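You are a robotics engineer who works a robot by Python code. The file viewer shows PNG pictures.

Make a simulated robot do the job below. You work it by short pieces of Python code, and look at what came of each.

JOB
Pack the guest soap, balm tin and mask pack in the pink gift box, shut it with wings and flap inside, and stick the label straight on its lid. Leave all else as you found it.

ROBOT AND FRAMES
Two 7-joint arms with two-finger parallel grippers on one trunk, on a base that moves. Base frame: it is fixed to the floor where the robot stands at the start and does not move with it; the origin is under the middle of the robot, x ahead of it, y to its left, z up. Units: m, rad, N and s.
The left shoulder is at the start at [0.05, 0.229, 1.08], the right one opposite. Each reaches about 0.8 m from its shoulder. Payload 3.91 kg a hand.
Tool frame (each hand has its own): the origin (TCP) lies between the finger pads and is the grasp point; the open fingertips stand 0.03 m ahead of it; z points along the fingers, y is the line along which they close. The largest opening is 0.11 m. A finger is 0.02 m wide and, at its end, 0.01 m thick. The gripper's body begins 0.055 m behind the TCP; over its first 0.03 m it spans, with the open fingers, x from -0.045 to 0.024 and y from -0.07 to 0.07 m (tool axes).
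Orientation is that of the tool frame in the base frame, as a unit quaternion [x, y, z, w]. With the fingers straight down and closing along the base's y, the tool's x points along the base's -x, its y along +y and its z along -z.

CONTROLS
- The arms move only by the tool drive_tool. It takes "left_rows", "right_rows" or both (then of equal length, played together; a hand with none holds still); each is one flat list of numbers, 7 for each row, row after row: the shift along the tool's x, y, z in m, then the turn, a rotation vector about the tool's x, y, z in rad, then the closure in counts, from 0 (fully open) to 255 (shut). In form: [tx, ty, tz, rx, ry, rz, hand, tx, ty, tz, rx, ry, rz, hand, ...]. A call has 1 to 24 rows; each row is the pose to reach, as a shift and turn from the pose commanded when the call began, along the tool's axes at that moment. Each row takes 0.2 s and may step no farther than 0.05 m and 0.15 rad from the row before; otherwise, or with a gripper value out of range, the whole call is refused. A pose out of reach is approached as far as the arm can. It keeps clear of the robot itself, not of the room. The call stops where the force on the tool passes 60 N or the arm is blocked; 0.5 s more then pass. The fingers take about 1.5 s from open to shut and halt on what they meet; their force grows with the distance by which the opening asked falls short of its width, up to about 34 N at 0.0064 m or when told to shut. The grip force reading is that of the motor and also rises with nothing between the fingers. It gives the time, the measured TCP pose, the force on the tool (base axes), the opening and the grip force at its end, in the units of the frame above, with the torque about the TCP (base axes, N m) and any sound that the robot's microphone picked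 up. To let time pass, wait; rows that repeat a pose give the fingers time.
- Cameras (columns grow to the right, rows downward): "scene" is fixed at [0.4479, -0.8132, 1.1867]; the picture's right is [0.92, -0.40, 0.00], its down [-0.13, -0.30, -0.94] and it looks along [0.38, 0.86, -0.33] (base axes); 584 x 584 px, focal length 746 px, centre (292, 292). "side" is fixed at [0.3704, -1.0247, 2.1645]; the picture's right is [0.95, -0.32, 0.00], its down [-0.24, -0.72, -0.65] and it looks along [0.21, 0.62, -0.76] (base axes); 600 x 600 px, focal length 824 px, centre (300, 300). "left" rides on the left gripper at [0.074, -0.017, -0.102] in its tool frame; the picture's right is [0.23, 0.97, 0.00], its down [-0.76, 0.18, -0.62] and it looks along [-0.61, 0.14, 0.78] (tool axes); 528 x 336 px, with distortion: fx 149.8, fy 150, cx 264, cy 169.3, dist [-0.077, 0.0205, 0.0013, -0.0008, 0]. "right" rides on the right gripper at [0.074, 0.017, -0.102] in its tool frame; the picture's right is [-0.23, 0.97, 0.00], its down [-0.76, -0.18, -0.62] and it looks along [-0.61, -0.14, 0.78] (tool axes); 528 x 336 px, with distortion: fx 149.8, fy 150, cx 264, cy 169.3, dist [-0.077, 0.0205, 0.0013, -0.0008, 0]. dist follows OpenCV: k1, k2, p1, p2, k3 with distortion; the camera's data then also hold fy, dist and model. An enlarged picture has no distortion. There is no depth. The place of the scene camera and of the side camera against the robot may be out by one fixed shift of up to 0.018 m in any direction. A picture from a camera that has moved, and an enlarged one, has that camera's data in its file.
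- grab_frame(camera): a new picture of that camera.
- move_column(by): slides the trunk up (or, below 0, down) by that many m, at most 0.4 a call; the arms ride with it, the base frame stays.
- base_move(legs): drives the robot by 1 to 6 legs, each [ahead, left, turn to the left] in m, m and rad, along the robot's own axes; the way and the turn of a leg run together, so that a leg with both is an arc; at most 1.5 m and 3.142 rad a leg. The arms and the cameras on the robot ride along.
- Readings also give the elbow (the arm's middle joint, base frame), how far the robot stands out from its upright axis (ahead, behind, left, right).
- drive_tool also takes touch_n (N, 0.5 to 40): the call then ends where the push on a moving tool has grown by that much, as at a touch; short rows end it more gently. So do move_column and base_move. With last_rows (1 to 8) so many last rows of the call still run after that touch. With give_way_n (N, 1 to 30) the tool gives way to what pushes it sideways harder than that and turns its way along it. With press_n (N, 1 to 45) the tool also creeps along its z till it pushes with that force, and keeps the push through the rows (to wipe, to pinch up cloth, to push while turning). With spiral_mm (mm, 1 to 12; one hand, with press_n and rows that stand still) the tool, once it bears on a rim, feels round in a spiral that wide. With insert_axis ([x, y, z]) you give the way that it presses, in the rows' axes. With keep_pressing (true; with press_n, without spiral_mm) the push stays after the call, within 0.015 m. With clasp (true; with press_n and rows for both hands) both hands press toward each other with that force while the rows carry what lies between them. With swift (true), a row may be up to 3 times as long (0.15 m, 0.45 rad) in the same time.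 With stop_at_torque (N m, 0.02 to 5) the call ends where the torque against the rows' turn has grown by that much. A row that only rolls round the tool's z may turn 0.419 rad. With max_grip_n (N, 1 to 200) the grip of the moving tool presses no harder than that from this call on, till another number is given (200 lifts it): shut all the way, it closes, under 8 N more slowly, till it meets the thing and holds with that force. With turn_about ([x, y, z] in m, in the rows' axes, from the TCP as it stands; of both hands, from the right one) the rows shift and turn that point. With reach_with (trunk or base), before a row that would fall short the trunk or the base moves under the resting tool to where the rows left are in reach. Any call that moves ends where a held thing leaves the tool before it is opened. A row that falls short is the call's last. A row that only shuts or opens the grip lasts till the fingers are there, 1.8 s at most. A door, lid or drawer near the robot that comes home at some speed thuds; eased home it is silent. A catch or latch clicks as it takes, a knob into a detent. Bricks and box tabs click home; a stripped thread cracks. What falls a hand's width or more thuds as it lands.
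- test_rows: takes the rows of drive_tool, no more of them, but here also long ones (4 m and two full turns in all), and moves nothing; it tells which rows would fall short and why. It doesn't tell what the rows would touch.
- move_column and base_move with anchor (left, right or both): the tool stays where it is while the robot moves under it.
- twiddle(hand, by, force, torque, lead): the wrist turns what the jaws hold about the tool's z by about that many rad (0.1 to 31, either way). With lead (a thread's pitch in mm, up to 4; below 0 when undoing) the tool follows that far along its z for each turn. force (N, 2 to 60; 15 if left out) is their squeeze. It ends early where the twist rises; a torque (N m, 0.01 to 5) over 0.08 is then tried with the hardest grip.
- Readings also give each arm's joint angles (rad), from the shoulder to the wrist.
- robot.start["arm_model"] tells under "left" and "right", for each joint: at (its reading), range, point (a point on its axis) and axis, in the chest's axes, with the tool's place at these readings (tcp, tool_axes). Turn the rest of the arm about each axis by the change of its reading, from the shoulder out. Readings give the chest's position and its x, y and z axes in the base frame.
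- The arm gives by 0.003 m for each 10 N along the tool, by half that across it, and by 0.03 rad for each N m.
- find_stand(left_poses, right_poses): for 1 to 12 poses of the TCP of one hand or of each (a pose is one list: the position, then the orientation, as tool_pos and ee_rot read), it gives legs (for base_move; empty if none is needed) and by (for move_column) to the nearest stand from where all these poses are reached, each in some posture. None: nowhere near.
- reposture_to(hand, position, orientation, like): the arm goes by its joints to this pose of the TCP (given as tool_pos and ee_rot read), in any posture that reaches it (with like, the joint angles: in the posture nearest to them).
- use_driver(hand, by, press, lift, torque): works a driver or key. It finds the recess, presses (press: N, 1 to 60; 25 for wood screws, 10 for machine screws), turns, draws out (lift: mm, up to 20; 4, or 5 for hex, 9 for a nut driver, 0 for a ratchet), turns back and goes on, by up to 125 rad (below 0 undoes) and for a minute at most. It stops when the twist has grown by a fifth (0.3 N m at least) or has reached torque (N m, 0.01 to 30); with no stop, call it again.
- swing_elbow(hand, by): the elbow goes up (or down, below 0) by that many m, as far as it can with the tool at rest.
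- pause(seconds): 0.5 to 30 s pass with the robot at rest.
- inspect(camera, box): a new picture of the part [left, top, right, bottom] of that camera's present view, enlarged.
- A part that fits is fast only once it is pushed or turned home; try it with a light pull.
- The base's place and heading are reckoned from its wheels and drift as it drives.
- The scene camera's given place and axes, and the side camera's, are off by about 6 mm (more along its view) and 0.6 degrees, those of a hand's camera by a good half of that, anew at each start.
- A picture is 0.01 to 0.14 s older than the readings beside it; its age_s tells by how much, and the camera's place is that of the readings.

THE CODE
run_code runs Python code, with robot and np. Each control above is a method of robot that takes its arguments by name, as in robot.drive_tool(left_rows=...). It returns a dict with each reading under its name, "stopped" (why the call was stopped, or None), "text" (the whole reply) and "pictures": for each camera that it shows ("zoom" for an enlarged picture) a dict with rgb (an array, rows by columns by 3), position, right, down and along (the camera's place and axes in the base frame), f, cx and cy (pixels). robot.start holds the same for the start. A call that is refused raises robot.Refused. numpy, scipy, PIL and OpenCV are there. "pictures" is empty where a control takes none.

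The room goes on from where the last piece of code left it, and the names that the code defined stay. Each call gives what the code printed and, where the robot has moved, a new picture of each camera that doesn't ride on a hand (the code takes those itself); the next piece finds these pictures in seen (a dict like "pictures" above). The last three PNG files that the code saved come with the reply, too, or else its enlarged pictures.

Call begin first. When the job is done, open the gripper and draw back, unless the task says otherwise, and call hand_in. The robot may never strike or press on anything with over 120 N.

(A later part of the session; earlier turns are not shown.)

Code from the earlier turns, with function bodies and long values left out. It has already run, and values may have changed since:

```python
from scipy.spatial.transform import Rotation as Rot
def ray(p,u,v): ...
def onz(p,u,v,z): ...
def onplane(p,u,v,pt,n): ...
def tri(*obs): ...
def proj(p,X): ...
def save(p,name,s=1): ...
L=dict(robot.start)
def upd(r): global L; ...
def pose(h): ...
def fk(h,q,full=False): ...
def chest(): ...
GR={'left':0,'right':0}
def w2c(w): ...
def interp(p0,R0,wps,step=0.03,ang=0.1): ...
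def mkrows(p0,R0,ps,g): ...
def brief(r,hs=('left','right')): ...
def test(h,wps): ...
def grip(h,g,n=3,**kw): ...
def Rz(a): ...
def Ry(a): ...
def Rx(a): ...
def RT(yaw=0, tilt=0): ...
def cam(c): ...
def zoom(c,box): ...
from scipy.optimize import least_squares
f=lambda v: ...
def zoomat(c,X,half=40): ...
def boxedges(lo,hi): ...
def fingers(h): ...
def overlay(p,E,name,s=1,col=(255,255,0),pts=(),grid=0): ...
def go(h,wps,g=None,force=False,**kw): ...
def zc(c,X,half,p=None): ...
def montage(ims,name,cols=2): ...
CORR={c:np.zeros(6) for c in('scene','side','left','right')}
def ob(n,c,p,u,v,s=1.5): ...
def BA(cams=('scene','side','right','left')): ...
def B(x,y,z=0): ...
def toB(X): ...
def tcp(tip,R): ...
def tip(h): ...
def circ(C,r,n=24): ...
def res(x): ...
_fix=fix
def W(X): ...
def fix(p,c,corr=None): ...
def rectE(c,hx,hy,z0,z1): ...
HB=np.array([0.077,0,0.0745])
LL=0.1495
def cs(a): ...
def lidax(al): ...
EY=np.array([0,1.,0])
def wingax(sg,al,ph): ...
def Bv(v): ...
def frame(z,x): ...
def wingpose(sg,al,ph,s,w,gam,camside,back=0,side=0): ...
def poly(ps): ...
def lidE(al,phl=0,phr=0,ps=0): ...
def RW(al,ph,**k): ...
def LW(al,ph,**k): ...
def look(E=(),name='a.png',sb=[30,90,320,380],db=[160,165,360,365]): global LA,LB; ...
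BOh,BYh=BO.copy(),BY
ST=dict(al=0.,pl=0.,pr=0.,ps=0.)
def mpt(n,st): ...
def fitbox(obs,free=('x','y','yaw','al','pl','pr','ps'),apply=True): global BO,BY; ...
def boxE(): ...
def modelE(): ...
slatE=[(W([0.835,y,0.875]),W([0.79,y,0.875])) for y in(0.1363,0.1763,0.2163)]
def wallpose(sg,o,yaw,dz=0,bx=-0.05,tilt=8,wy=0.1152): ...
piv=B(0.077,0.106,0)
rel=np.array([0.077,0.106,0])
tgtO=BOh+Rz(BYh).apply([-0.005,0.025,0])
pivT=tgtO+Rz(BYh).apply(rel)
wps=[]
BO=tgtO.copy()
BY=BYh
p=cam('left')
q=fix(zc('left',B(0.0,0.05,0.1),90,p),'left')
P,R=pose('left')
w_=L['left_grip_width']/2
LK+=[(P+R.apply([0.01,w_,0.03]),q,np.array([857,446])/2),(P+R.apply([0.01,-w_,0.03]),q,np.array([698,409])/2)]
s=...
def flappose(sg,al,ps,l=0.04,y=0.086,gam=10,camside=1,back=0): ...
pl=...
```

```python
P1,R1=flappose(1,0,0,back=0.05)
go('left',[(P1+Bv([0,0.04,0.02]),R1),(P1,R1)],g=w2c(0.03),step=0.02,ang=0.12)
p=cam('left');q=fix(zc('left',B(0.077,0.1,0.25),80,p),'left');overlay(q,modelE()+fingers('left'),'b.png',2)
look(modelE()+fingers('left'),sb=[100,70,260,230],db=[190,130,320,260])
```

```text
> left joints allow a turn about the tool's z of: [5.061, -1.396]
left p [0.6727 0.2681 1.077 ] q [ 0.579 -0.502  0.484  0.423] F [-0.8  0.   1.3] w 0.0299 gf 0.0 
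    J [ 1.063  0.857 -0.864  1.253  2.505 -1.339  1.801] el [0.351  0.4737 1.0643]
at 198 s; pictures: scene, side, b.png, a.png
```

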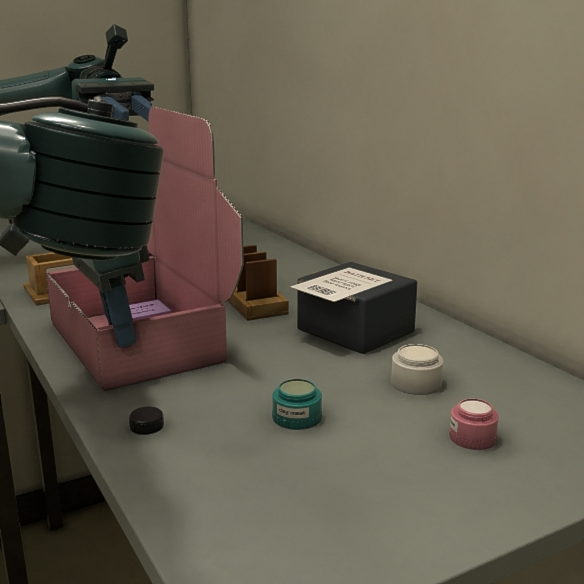

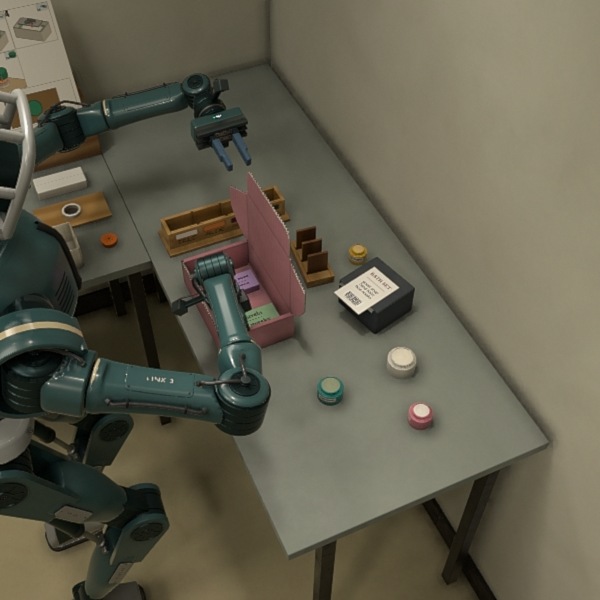

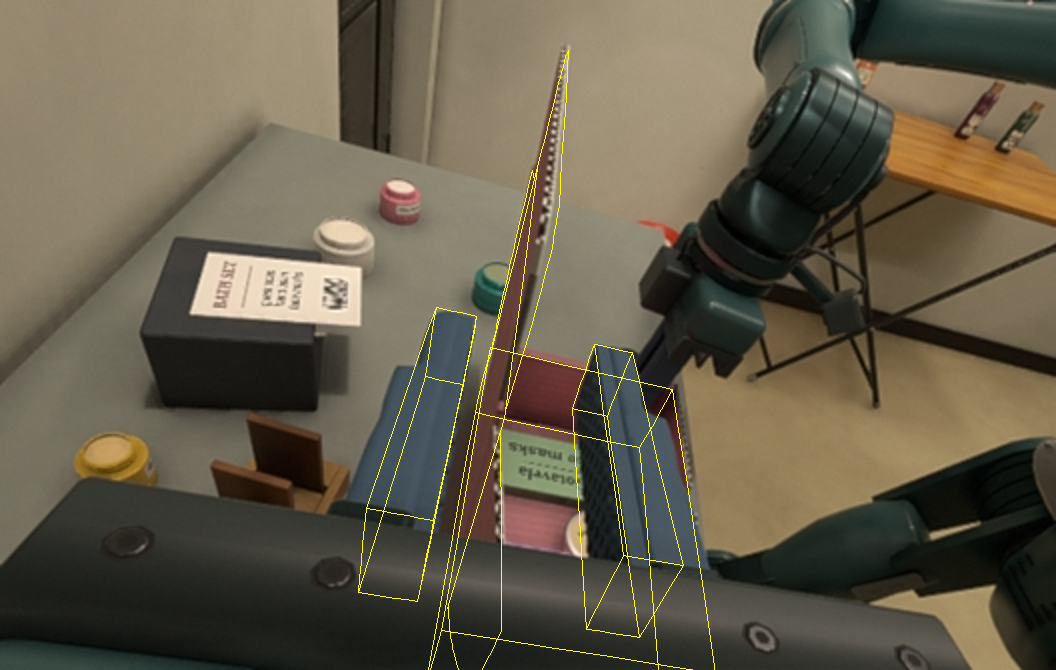

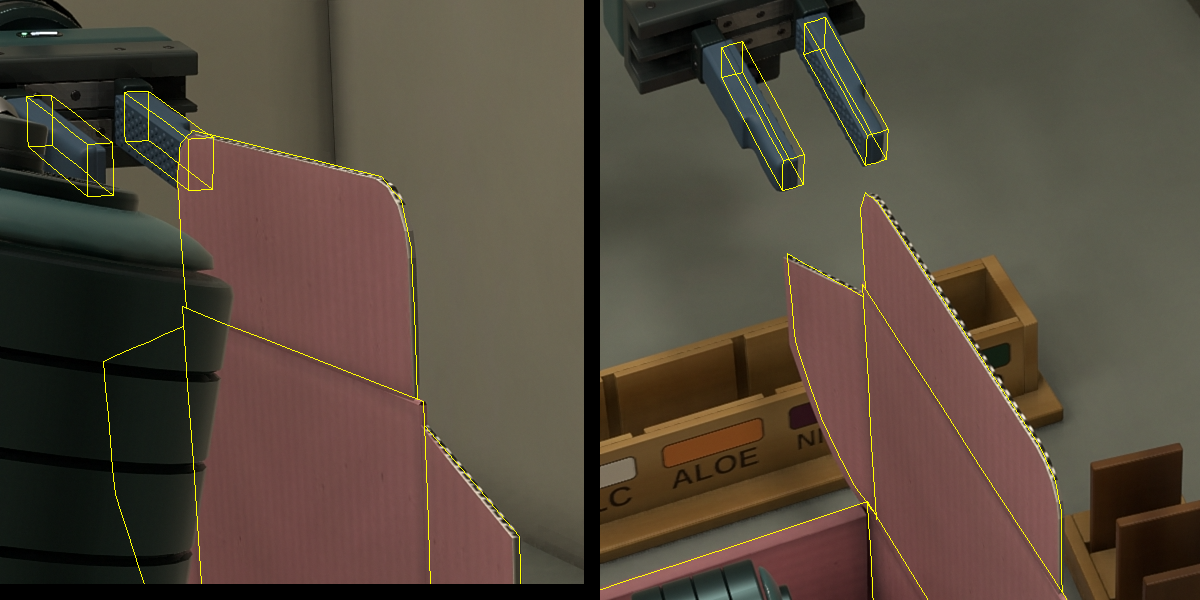

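```python
go('left',[flappose(1,0,0)],step=0.012,quiet=True)
grip('left',w2c(0.008),n=4)
grip('left',w2c(0.0005),n=4,max_grip_n=14)
def ft():
    upd(robot.pause(seconds=1))
    return ' '.join('%s F%s M%s w%.4f'%(h,np.round(Rz(BY).inv().apply(L[h+'_ft_force']),1),np.round(Rz(BY).inv().apply(L[h+'_moment']),2),L[h+'_grip_width']) for h in('left','right'))
print(ft())
for p0_ in(0,20,40):
    go('left',[flappose(1,0,ps) for ps in range(p0_+5,p0_+21,5)],ang=0.09,quiet=True);print(p0_+20,ft())
ST['ps']=60
look(modelE(),sb=[20,90,310,380],db=[160,130,360,340])
p=cam('left');overlay(fix(p,'left'),modelE(),'b.png',2)
```

```text
> left joints allow a turn about the tool's z of: [5.061, -1.396]
left p [0.6788 0.2207 1.0688] q [ 0.577 -0.505  0.482  0.423] F [ 0.1  0.2 -0.4] w 0.0078 gf 0.1 
    J [ 1.045  0.794 -0.88   1.319  2.457 -1.236  1.831] el [0.3636 0.4619 1.0574]
  > left joints allow a turn about the tool's z of: [5.061, -1.396]
left p [0.6788 0.2209 1.0689] q [ 0.577 -0.505  0.484  0.422] F [0.3 0.8 0.7] w 0.0024 gf 14.8 
    J [ 1.044  0.796 -0.878  1.323  2.456 -1.232  1.829] el [0.3628 0.4628 1.0576]
left F[-0.5 -0.2 -0.1] M[-0.   -0.03 -0.09] w0.0024 right F[-0.  -0.2  3.5] M[0.02 0.01 0.03] w0.0094
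20 left F[-1.   0.4  0.6] M[-0.09  0.29 -0.17] w0.0024 right F[-0.8 -0.3  4.7] M[-0.01  0.   -0.1 ] w0.0094
40 left F[-1.7  1.4  4.7] M[ 0.09  0.21 -0.09] w0.0024 right F[ 0.1 -0.2  4.4] M[ 0.02  0.05 -0.1 ] w0.0094
60 left F[-1.2  0.9  4.4] M[-0.1   0.06 -0.22] w0.0025 right F[ 0.7 -1.4  4.4] M[ 0.01  0.01 -0.08] w0.0094
at 210 s; pictures: scene, side, a.png, b.png
```

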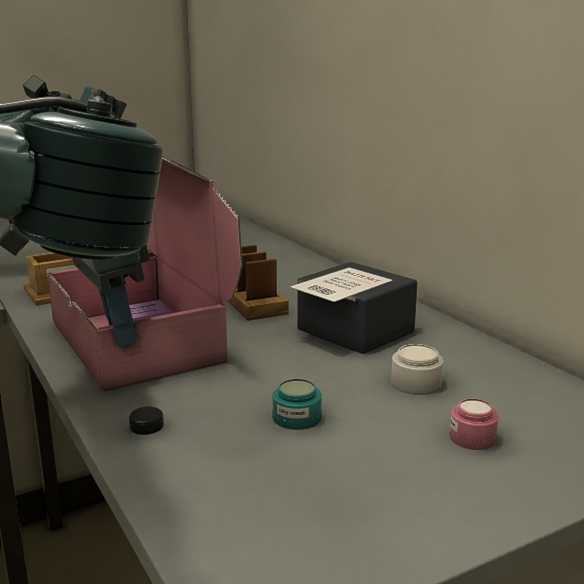

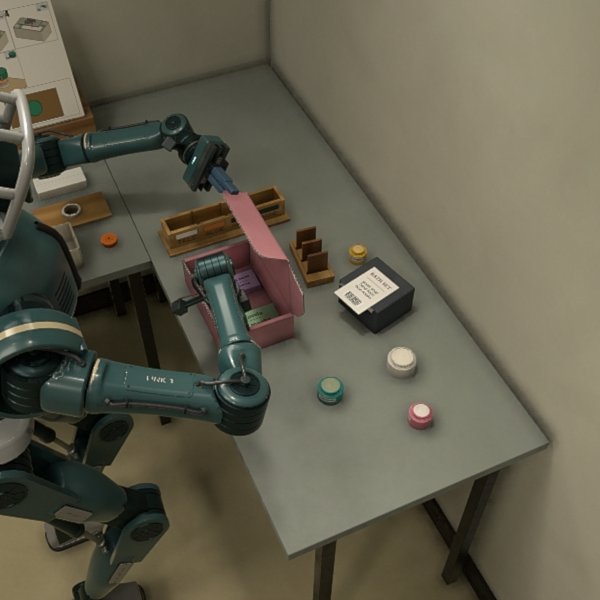

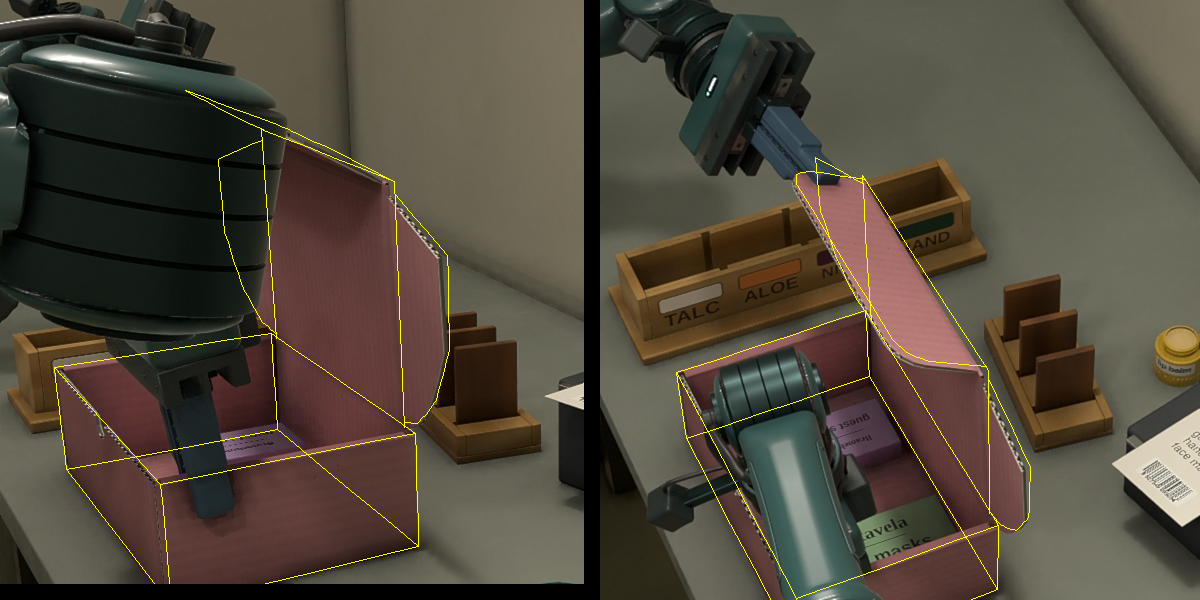

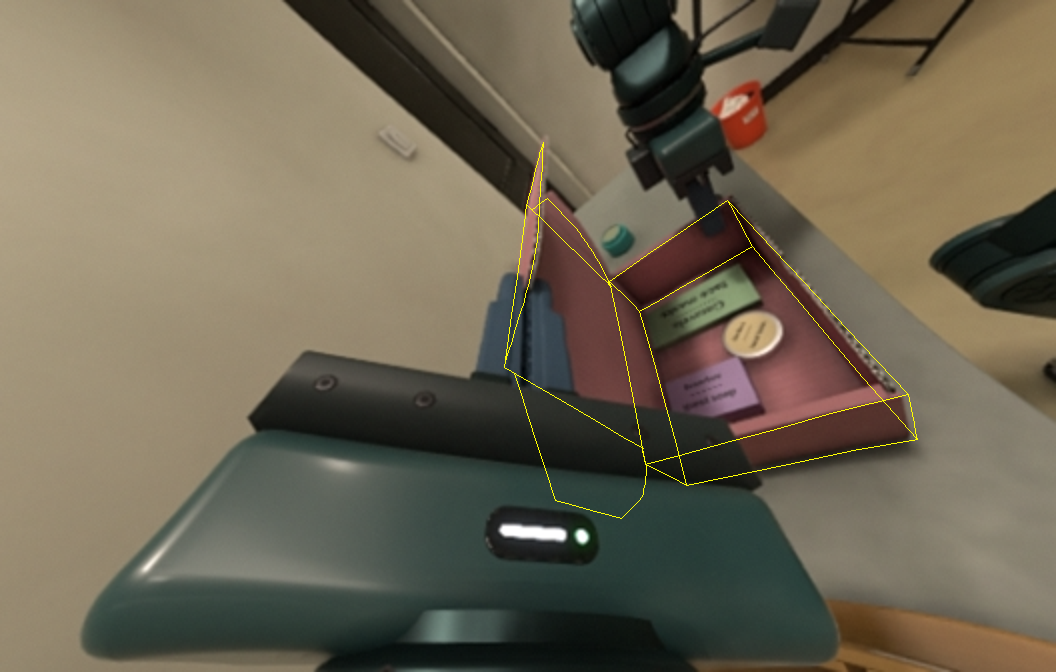

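```python
for p0_ in(60,76,92,108):
    go('left',[flappose(1,0,ps) for ps in range(p0_+4,p0_+17,4)],ang=0.09,quiet=True);print(p0_+16,ft())
    if np.linalg.norm(L['left_ft_force'])>15: break
ST['ps']=p0_+16
p=cam('left');overlay(fix(p,'left'),modelE(),'b.png',2)
look(modelE(),sb=[20,90,310,380],db=[160,130,360,340])
```

```text
76 left F[-1.8  4.7  7.7] M[-0.13 -0.09 -0.13] w0.0024 right F[ 1.  -2.2  2.8] M[-0.01  0.02 -0.11] w0.0094
92 left F[-1.1  4.7  8.4] M[-0.2  -0.16 -0.13] w0.0024 right F[ 1.6 -0.5  3.1] M[-0.03  0.   -0.13] w0.0094
108 left F[-0.8  4.6 11.5] M[-0.24 -0.29 -0.07] w0.0025 right F[ 1.6 -0.9  4. ] M[ 0.    0.   -0.11] w0.0094
124 left F[-0.3  7.7 11.3] M[-0.38 -0.23 -0.11] w0.0025 right F[ 0.4 -0.5  3.5] M[-0.02  0.1  -0.1 ] w0.0094
at 219 s; pictures: scene, side, b.png, a.png
```

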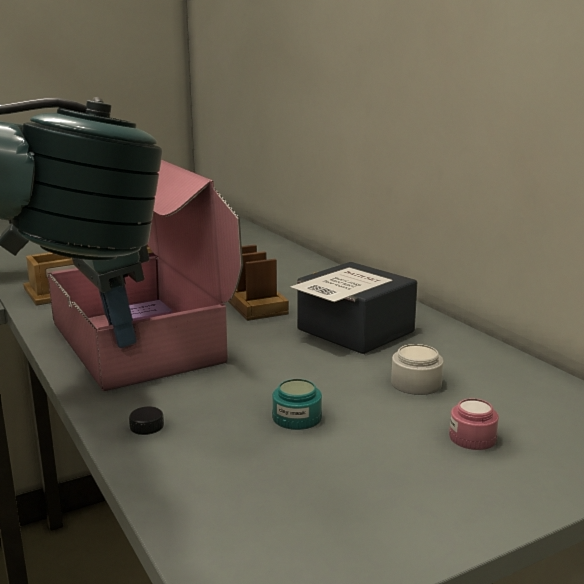

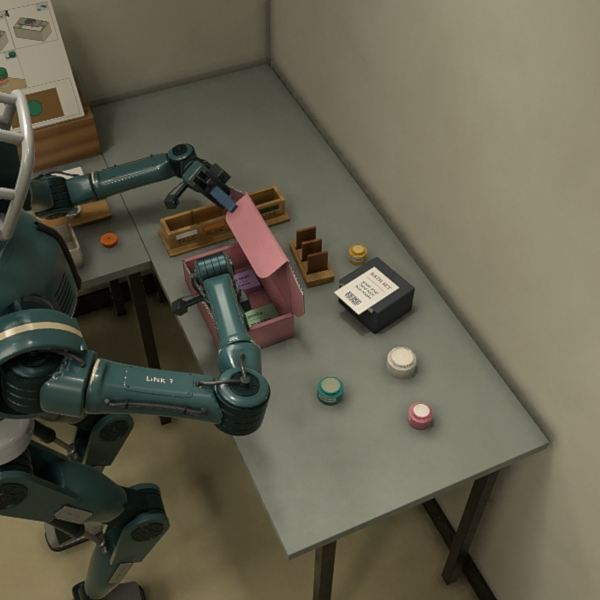

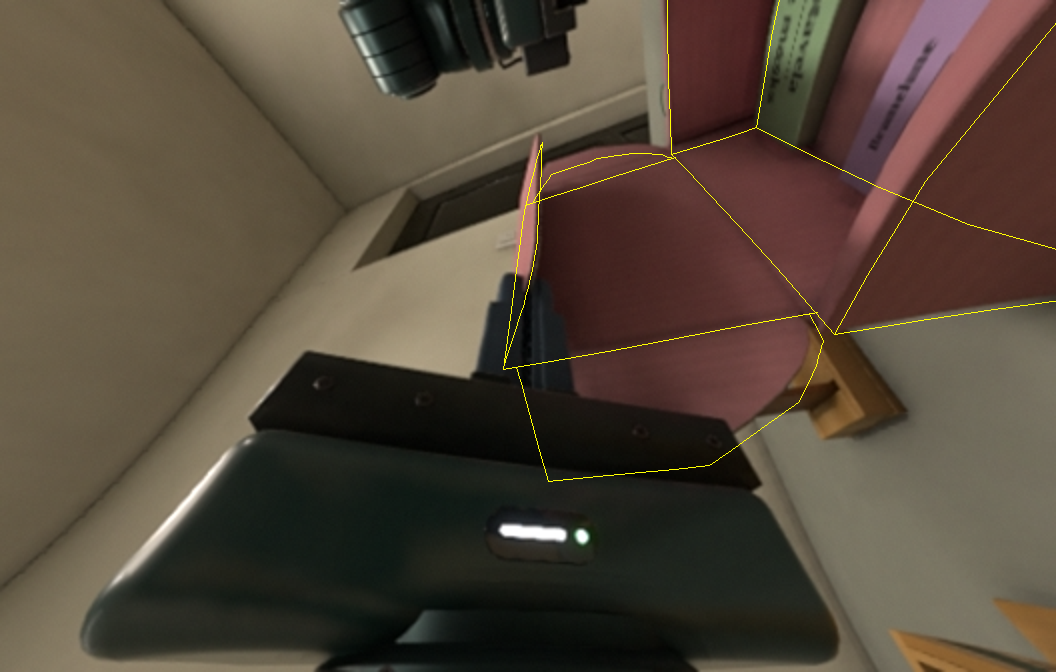

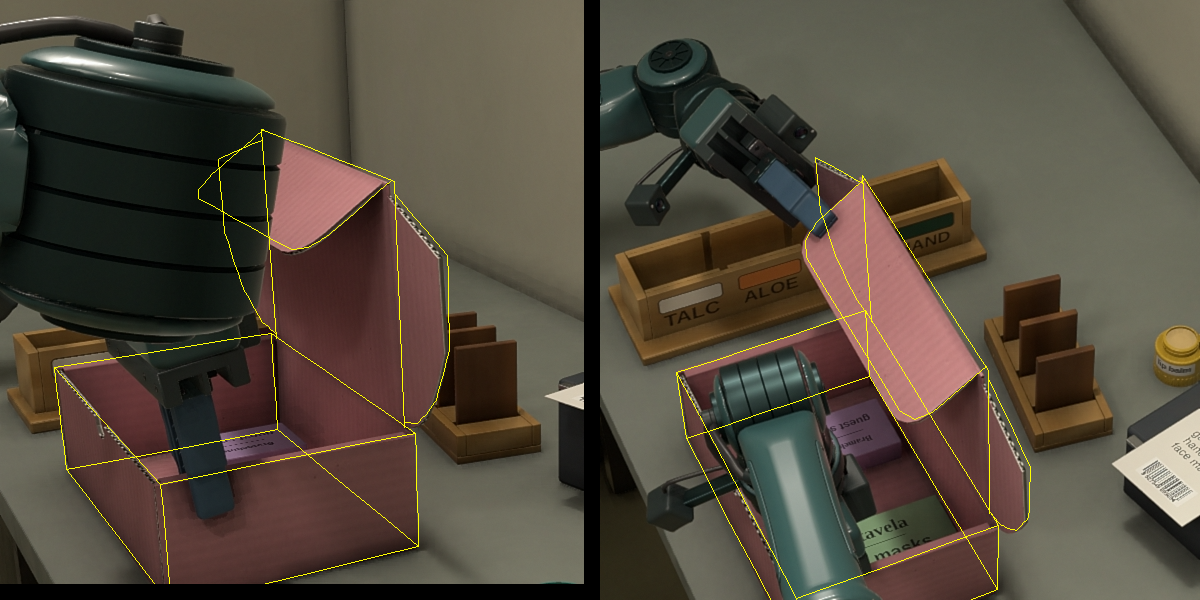

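```python
go('left',[flappose(1,0,ps) for ps in (120,116,112)],ang=0.09,quiet=True);print(ft())
grip('left',w2c(0.012),n=4);print(ft())
go('left',[flappose(1,0,ps) for ps in (108,104)],ang=0.09,quiet=True)
grip('left',w2c(0.035),n=5);print(ft())
ST['ps']=104
p=cam('left');overlay(fix(p,'left'),modelE(),'b.png',2)
look(modelE(),sb=[130,140,290,300],db=[200,160,340,300])
```

```text
left F[-2.   6.9 13.1] M[-0.37 -0.34 -0.08] w0.0034 right F[ 1.9 -0.9  3.4] M[-0.01 -0.03 -0.08] w0.0094
  > left joints allow a turn about the tool's z of: [2.967, -3.491]
left p [0.6398 0.2146 1.0063] q [-0.028 -0.679  0.69  -0.249] F [-0.7  0.9  1.9] w 0.0125 gf 1.0 
    J [ 0.461  0.663 -0.353  1.55   2.304 -1.101 -0.188] el [0.2895 0.4287 0.9409]
left F[-0.2  0.3  2.5] M[-0.05  0.02 -0.02] w0.0125 right F[ 0.8 -0.9  3.7] M[-0.02 -0.03 -0.09] w0.0094
  > left joints allow a turn about the tool's z of: [3.142, -3.316]
left p [0.6369 0.2101 1.0053] q [-0.029  0.702 -0.687  0.185] F [ 0.4 -0.8  0.6] w 0.0349 gf 0.0 
    J [ 0.475  0.714 -0.403  1.593  2.288 -1.059  0.012] el [0.2861 0.4407 0.954 ]
left F[-0.5  0.3 -0.1] M[ 0.03  0.05 -0.02] w0.0349 right F[-0.6 -1.1  3.7] M[ 0.03 -0.03 -0.07] w0.0094
at 228 s; pictures: scene, side, b.png, a.png
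```

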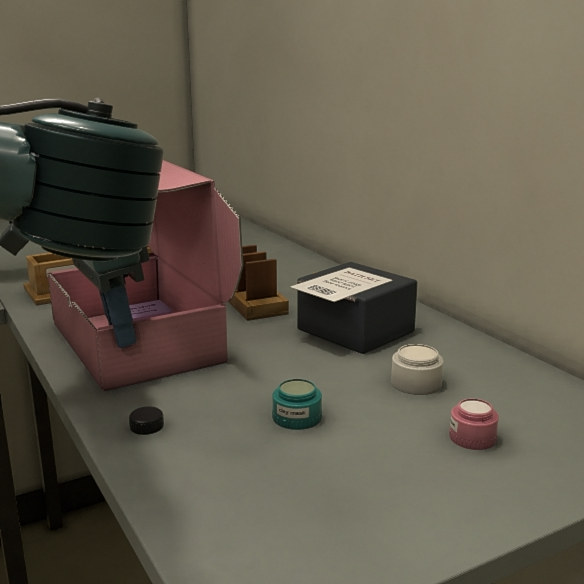

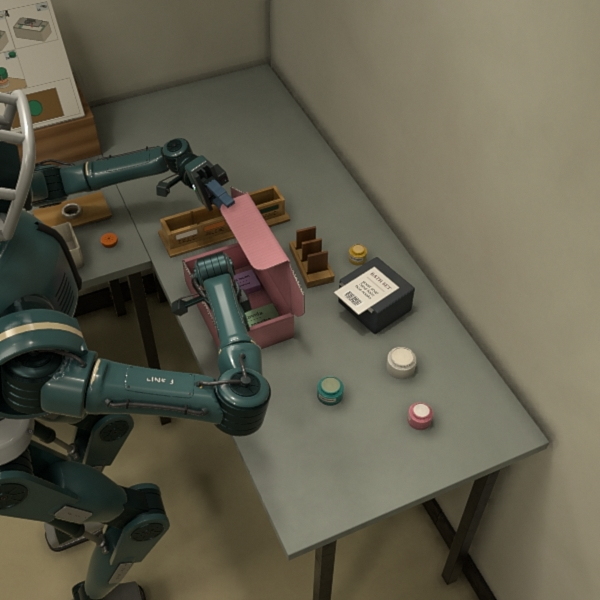

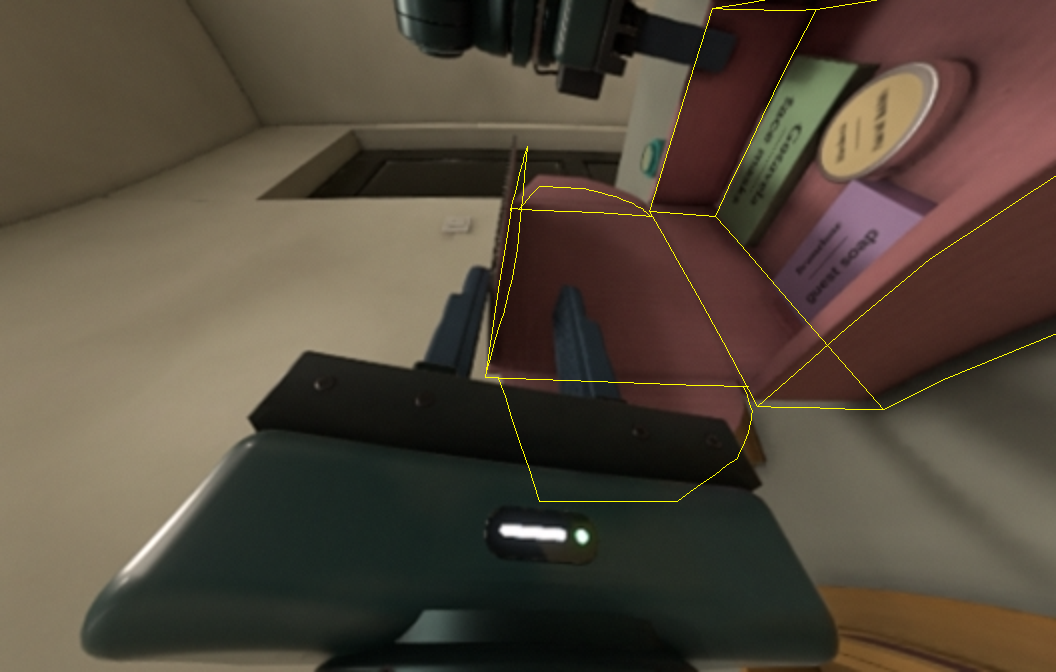

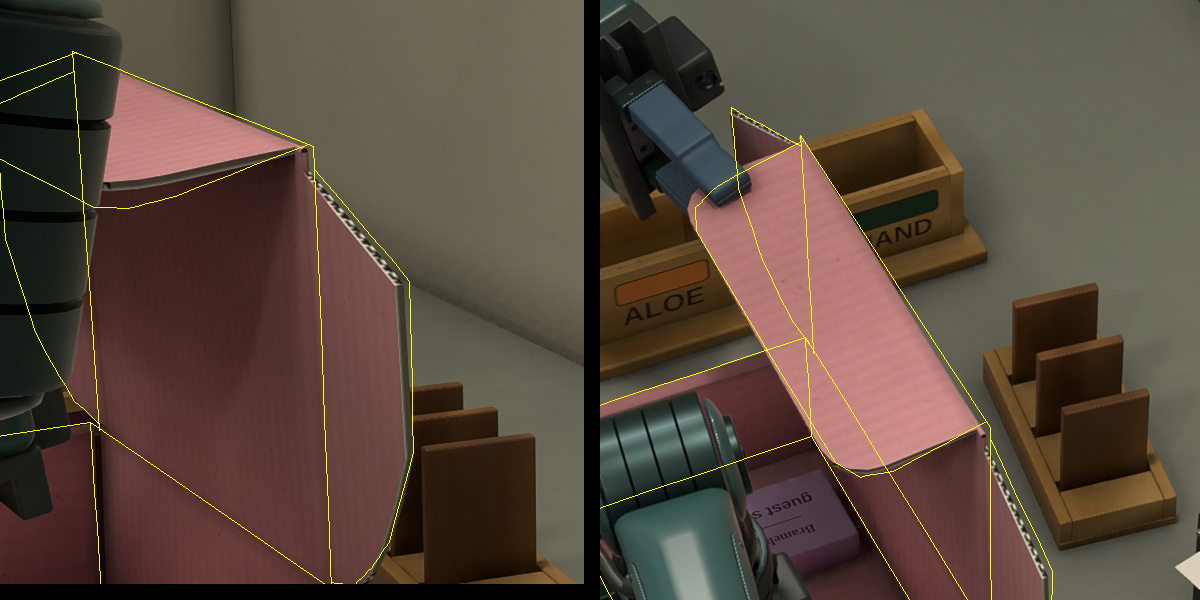

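```python
fitbox([(LA,dict(lidN=(305,151),wtN=(401,285))),(LB,dict(lidN=(383,431),lidF=(200,143),wtF=(131,110),wtN=(446,574),flapN=(230,461),flapF=(89,212)))],free=('al','pl','pr','ps'))
CMD={'left':None,'right':None}
def sync(h): CMD[h]=pose(h)
def mv(paths,g=None,step=0.03,ang=0.1,quiet=False,check=True,**kw):
    "paths: {hand:[(P,R),...]}; rows from the tracked commanded pose"
    if g: GR.update(g)
    for h in paths:
        if CMD[h] is None: sync(h)
    hs=list(paths);n=len(paths[hs[0]]);seq={h:[] for h in hs};cur={h:CMD[h] for h in hs}
    for i in range(n):
        k=max(max(1,int(np.ceil(max(np.linalg.norm(np.array(paths[h][i][0])-cur[h][0])/step,(cur[h][1].inv()*paths[h][i][1]).magnitude()/ang)-1e-9))) for h in hs)
        for h in hs:
            p_,R_=cur[h];q_,S_=np.array(paths[h][i][0],float),paths[h][i][1];dv=(R_.inv()*S_).as_rotvec()
            seq[h]+=[(p_+(q_-p_)*j/k,R_*Rot.from_rotvec(dv*j/k)) for j in range(1,k+1)];cur[h]=(q_,S_)
    N=len(seq[hs[0]])
    for i in range(0,N,24):
        rows={h+'_rows':mkrows(*CMD[h],seq[h][i:i+24],GR[h]) for h in hs}
        if check:
            t=robot.test_rows(**rows)['text']
            if 'every row is in reach' not in t: print('NOT RUN:',t);raise RuntimeError('reach')
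        r=upd(robot.drive_tool(**rows,**kw))
        if r['stopped'] or 'out of reach' in r['text']:
            for h in hs: sync(h)
            brief(r,hs);return r
        for h in hs: CMD[h]=seq[h][i:i+24][-1]
    if not quiet: brief(r,hs)
    for h in hs:
        e=pose(h)[0]-CMD[h][0]
        if not quiet or np.linalg.norm(e)>0.004: print(h,'dev mm',np.round(1000*Rz(BY).inv().apply(e),1),'deg',round(np.degrees((pose(h)[1].inv()*CMD[h][1]).magnitude()),2))
    return r
def free(h,wps,g=None,**kw):
    sync(h);return mv({h:wps},g=None if g is None else {h:g},**kw)
free('left',[flappose(1,ST['al'],ST['ps'],gam=15)],step=0.004)
r=upd(robot.swing_elbow(hand='left',by=0.07));brief(r,('left',))
free('left',[flappose(1,ST['al'],ST['ps'],gam=15)],step=0.004)
p=cam('left');q=fix(zc('left',tip('left'),60,p),'left');overlay(q,modelE()+fingers('left'),'b.png',2)
```

```text
{'x': 618.6, 'y': 94.9, 'yaw': 7.9, 'al': 1.3, 'pl': 8.8, 'pr': 1.5, 'ps': 95.7} rms 2.84 max 6.3
  > left joints allow a turn about the tool's z of: [3.316, -3.142]
left p [0.6266 0.212  1.0174] q [ 0.097 -0.691  0.692 -0.183] F [ 1.1 -0.2  0. ] w 0.0348 gf 0.1 
    J [ 0.405  0.775 -0.375  1.721  2.29  -0.913  0.152] el [0.2659 0.4519 0.956 ]
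left dev mm [-2.1 -0.1  0.2] deg 0.35
left p [0.6271 0.2125 1.0172] q [ 0.095 -0.691  0.692 -0.183] F [ 0.2 -0.1  0.1] w 0.0348 gf 0.1 
    J [ 0.658  1.007 -0.824  1.721  2.751 -0.744 -0.166] el [0.2721 0.4966 1.0249]
  > left joints allow a turn about the tool's z of: [3.316, -3.142]
left p [0.6295 0.2126 1.0182] q [ 0.099 -0.688  0.696 -0.181] F [-0.7 -0.2  0.5] w 0.0348 gf 0.1 
    J [ 0.656  0.998 -0.82   1.71   2.751 -0.749 -0.162] el [0.2746 0.4947 1.0216]
left dev mm [0.8 0.1 1. ] deg 0.39
at 230 s; pictures: scene, side, b.png
```

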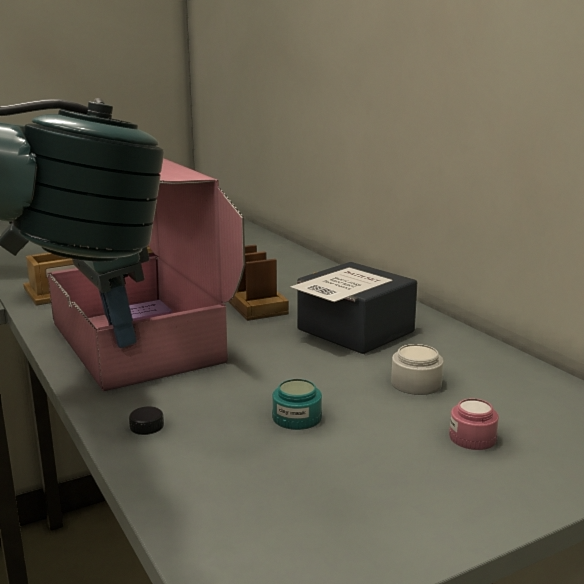

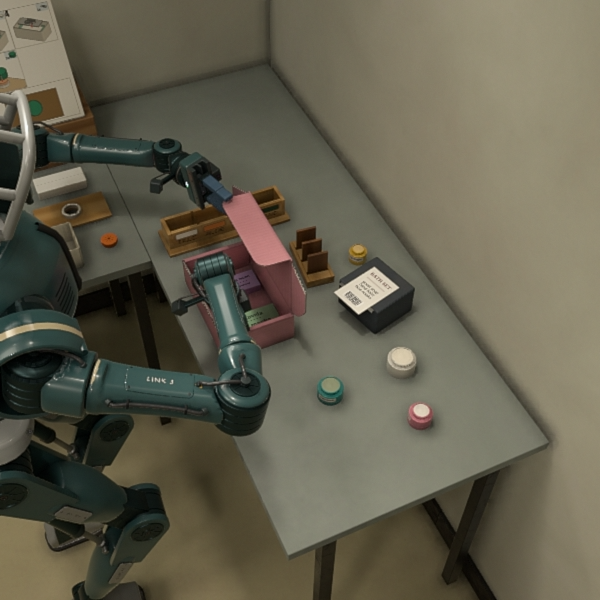

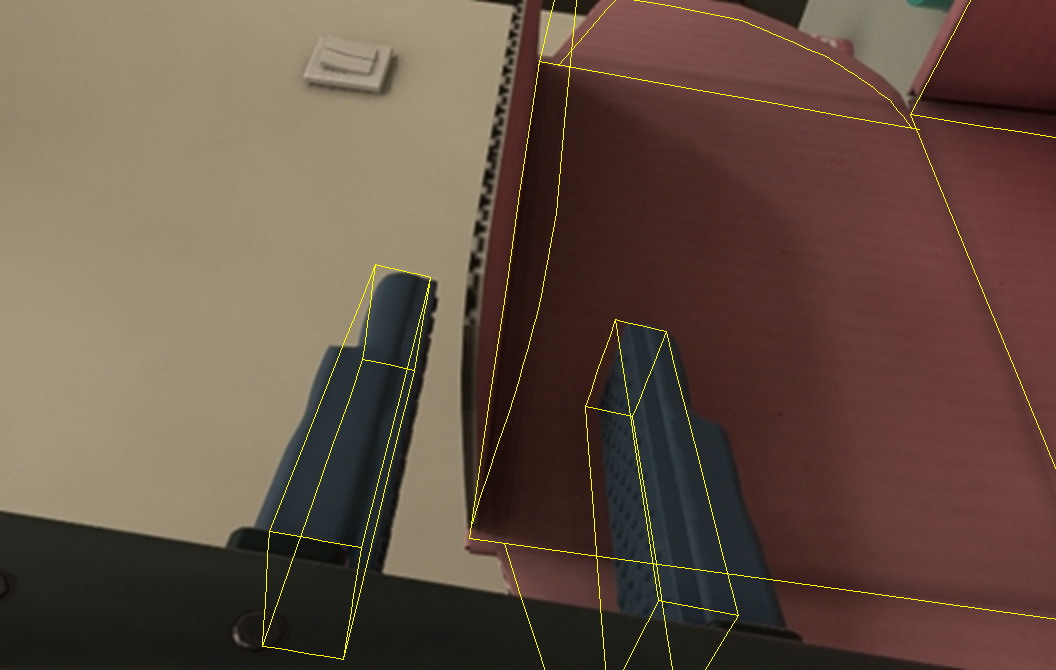

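```python
a1=fix(zoom('scene',[150,150,250,250]),'scene')
upd(robot.pause(seconds=20))
a2=fix(zoom('scene',[150,150,250,250]),'scene')
ST['al']=0;ST['ps']=87
montage([overlay(a1,modelE(),None),overlay(a2,modelE(),None)],'a.png')
free('left',[flappose(1,0,87,gam=15)],step=0.004)
free('left',[flappose(1,0,87,gam=15)],step=0.004)
p=cam('left');q=fix(zc('left',tip('left'),60,p),'left');overlay(q,modelE()+fingers('left'),'b.png',2)
print(test('left',[flappose(1,0,ps,gam=15) for ps in(100,115,130,140,150)]))
```

```text
> left joints allow a turn about the tool's z of: [3.491, -2.967]
left p [0.6309 0.2137 1.0238] q [-0.163  0.692 -0.692  0.123] F [-0.6  0.5 -0.9] w 0.0348 gf 0.0 
    J [ 0.646  0.991 -0.761  1.731  2.623 -0.744  0.134] el [0.2748 0.4948 1.0216]
left dev mm [-0.7  1.  -1.7] deg 0.52
  > left joints allow a turn about the tool's z of: [3.491, -2.967]
left p [0.6321 0.2112 1.0251] q [-0.156  0.697 -0.689  0.122] F [-0.7 -0.4 -0.2] w 0.0348 gf 0.1 
    J [ 0.642  0.976 -0.738  1.726  2.585 -0.763  0.161] el [0.2752 0.4935 1.019 ]
left dev mm [ 0.1 -1.7 -0.4] deg 0.58
every row is in reach
at 252 s; pictures: scene, side, a.png, b.png
```

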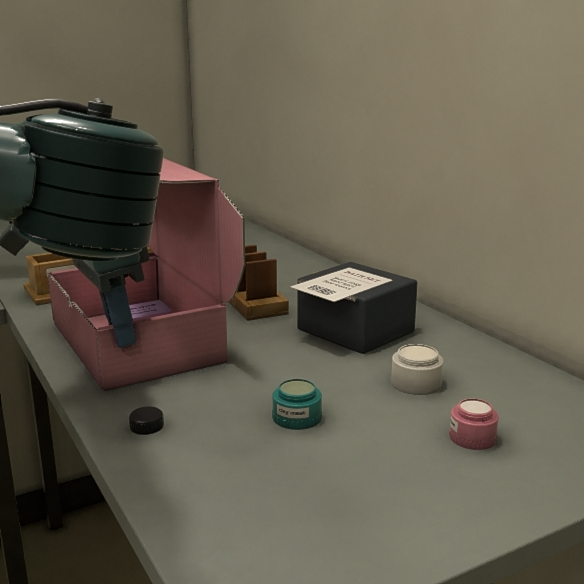

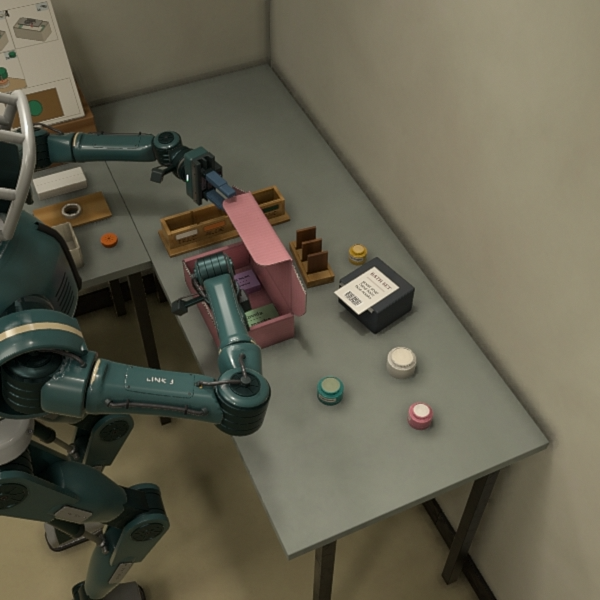

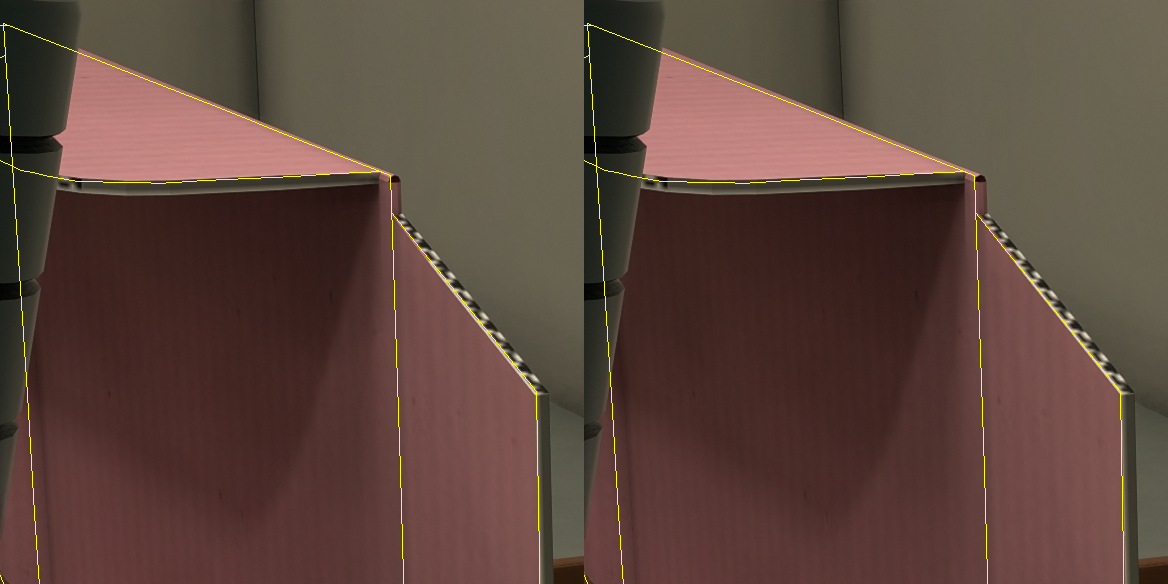

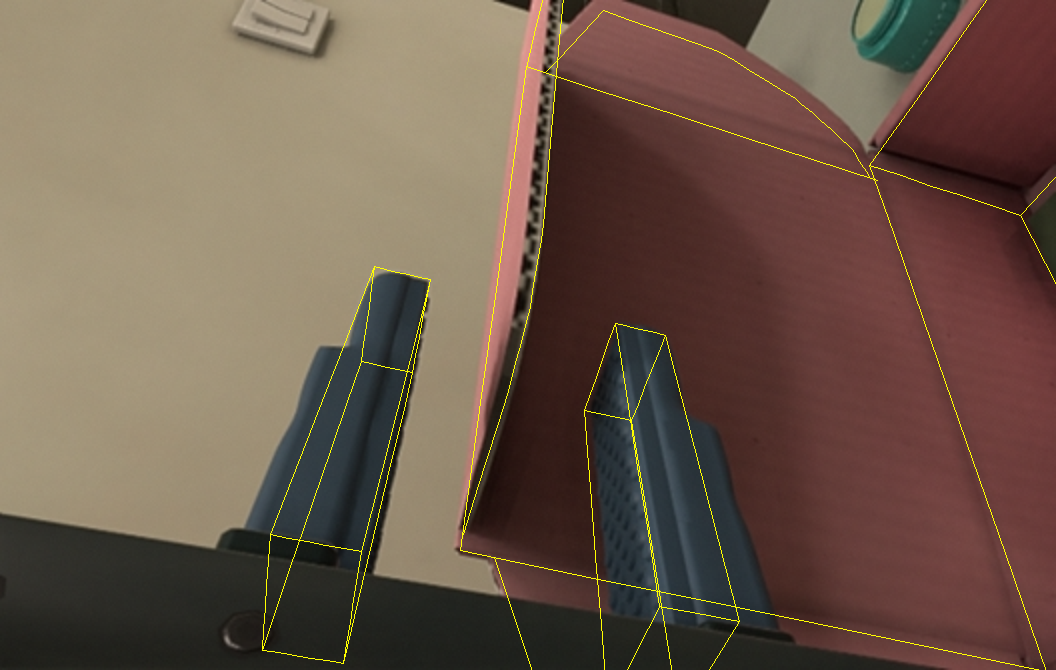

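```python
grip('left',w2c(0.008),n=4)
grip('left',w2c(0.0005),n=4,max_grip_n=16)
print(ft())
for a0,a1_ in((87,110),(110,125),(125,137),(137,146)):
    mv({'left':[flappose(1,0,ps,gam=15) for ps in np.linspace(a0,a1_,6)[1:]]},ang=0.09,quiet=True);print(a1_,ft(),L['left_elbow'])
    if np.linalg.norm(L['left_ft_force'])>16: break
ST['ps']=a1_
look(modelE(),sb=[130,140,290,300],db=[180,160,340,320])
mv({'left':[flappose(1,0,ps,gam=15) for ps in np.linspace(a1_,116,8)[1:]]},ang=0.09,quiet=True);print(ft())
grip('left',w2c(0.012),n=4)
mv({'left':[flappose(1,0,106,gam=15)]},ang=0.05,quiet=True)
grip('left',w2c(0.035),n=5);print(ft())
ST['ps']=106
look(modelE(),name='c.png',sb=[130,140,290,300],db=[180,160,340,320])
p=cam('left');q=fix(zc('left',tip('left'),60,p),'left');overlay(q,modelE()+fingers('left'),'b.png',2)
```

```text
> left joints allow a turn about the tool's z of: [3.491, -2.967]
left p [0.6334 0.2113 1.0248] q [-0.156  0.696 -0.69   0.122] F [-0.3  0.4  0.5] w 0.0105 gf 0.1 
    J [ 0.644  0.974 -0.738  1.724  2.581 -0.763  0.161] el [0.2752 0.4935 1.019 ]
  > left joints allow a turn about the tool's z of: [3.491, -2.967]
left p [0.6334 0.2112 1.0252] q [-0.155  0.695 -0.691  0.125] F [ 0.1 -1.5  1.9] w 0.0022 gf 17.2 
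    J [ 0.641  0.972 -0.735  1.723  2.585 -0.764  0.155] el [0.2805 0.4908 1.0165]
left F[-0.9 -2.5  2.9] M[-0.07 -0.07  0.02] w0.0022 right F[ 0.1 -0.2  4.3] M[-0.03  0.01 -0.1 ] w0.0094
110 left F[-0.1 -0.7 -0.5] M[-0.08  0.14  0.01] w0.0022 right F[-0.4  0.2  4.6] M[ 0.02 -0.01 -0.09] w0.0094 [0.2725, 0.4554, 0.9613]
125 left F[-1.3 -0.9  0.1] M[-0.12  0.21 -0.04] w0.0023 right F[0.9 1.1 4.6] M[ 0.12 -0.04 -0.11] w0.0094 [0.2787, 0.4322, 0.9421]
137 left F[-0.8 -1.3  0.1] M[ 0.08  0.28 -0.04] w0.0028 right F[1.4 1.5 3.6] M[ 0.04 -0.07 -0.15] w0.0094 [0.2886, 0.4167, 0.9336]
146 left F[-2.7 -1.8 -0.5] M[ 0.12  0.44 -0.15] w0.0034 right F[1.2 1.6 3.2] M[ 0.06 -0.11 -0.18] w0.0095 [0.3013, 0.4004, 0.9305]
left F[ 0.1 -0.4 -0.2] M[-0.04  0.04  0.03] w0.0021 right F[1.7 1.2 3.4] M[ 0.11  0.02 -0.03] w0.0094
  > left joints allow a turn about the tool's z of: [2.967, -3.491]
left p [0.6368 0.213  1.0022] q [-0.024 -0.666  0.685 -0.296] F [-0.2  0.1  0.4] w 0.0125 gf 0.2 
    J [ 0.435  0.742 -0.443  1.606  2.445 -0.949 -0.351] el [0.2771 0.4453 0.9507]
  > left joints allow a turn about the tool's z of: [3.142, -3.316]
left p [0.6343 0.2115 1.0109] q [ 0.038 -0.68   0.693 -0.238] F [-0.1  0.5 -0.6] w 0.0353 gf 0.1 
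    J [ 0.457  0.801 -0.485  1.66   2.447 -0.887 -0.148] el [0.2717 0.4554 0.9656]
left F[0.6 1.1 1. ] M[-0.01  0.01  0.01] w0.0353 right F[1.5 1.4 3.8] M[ 0.07  0.04 -0.04] w0.0094
at 275 s; pictures: scene, side, a.png, c.png, b.png
```

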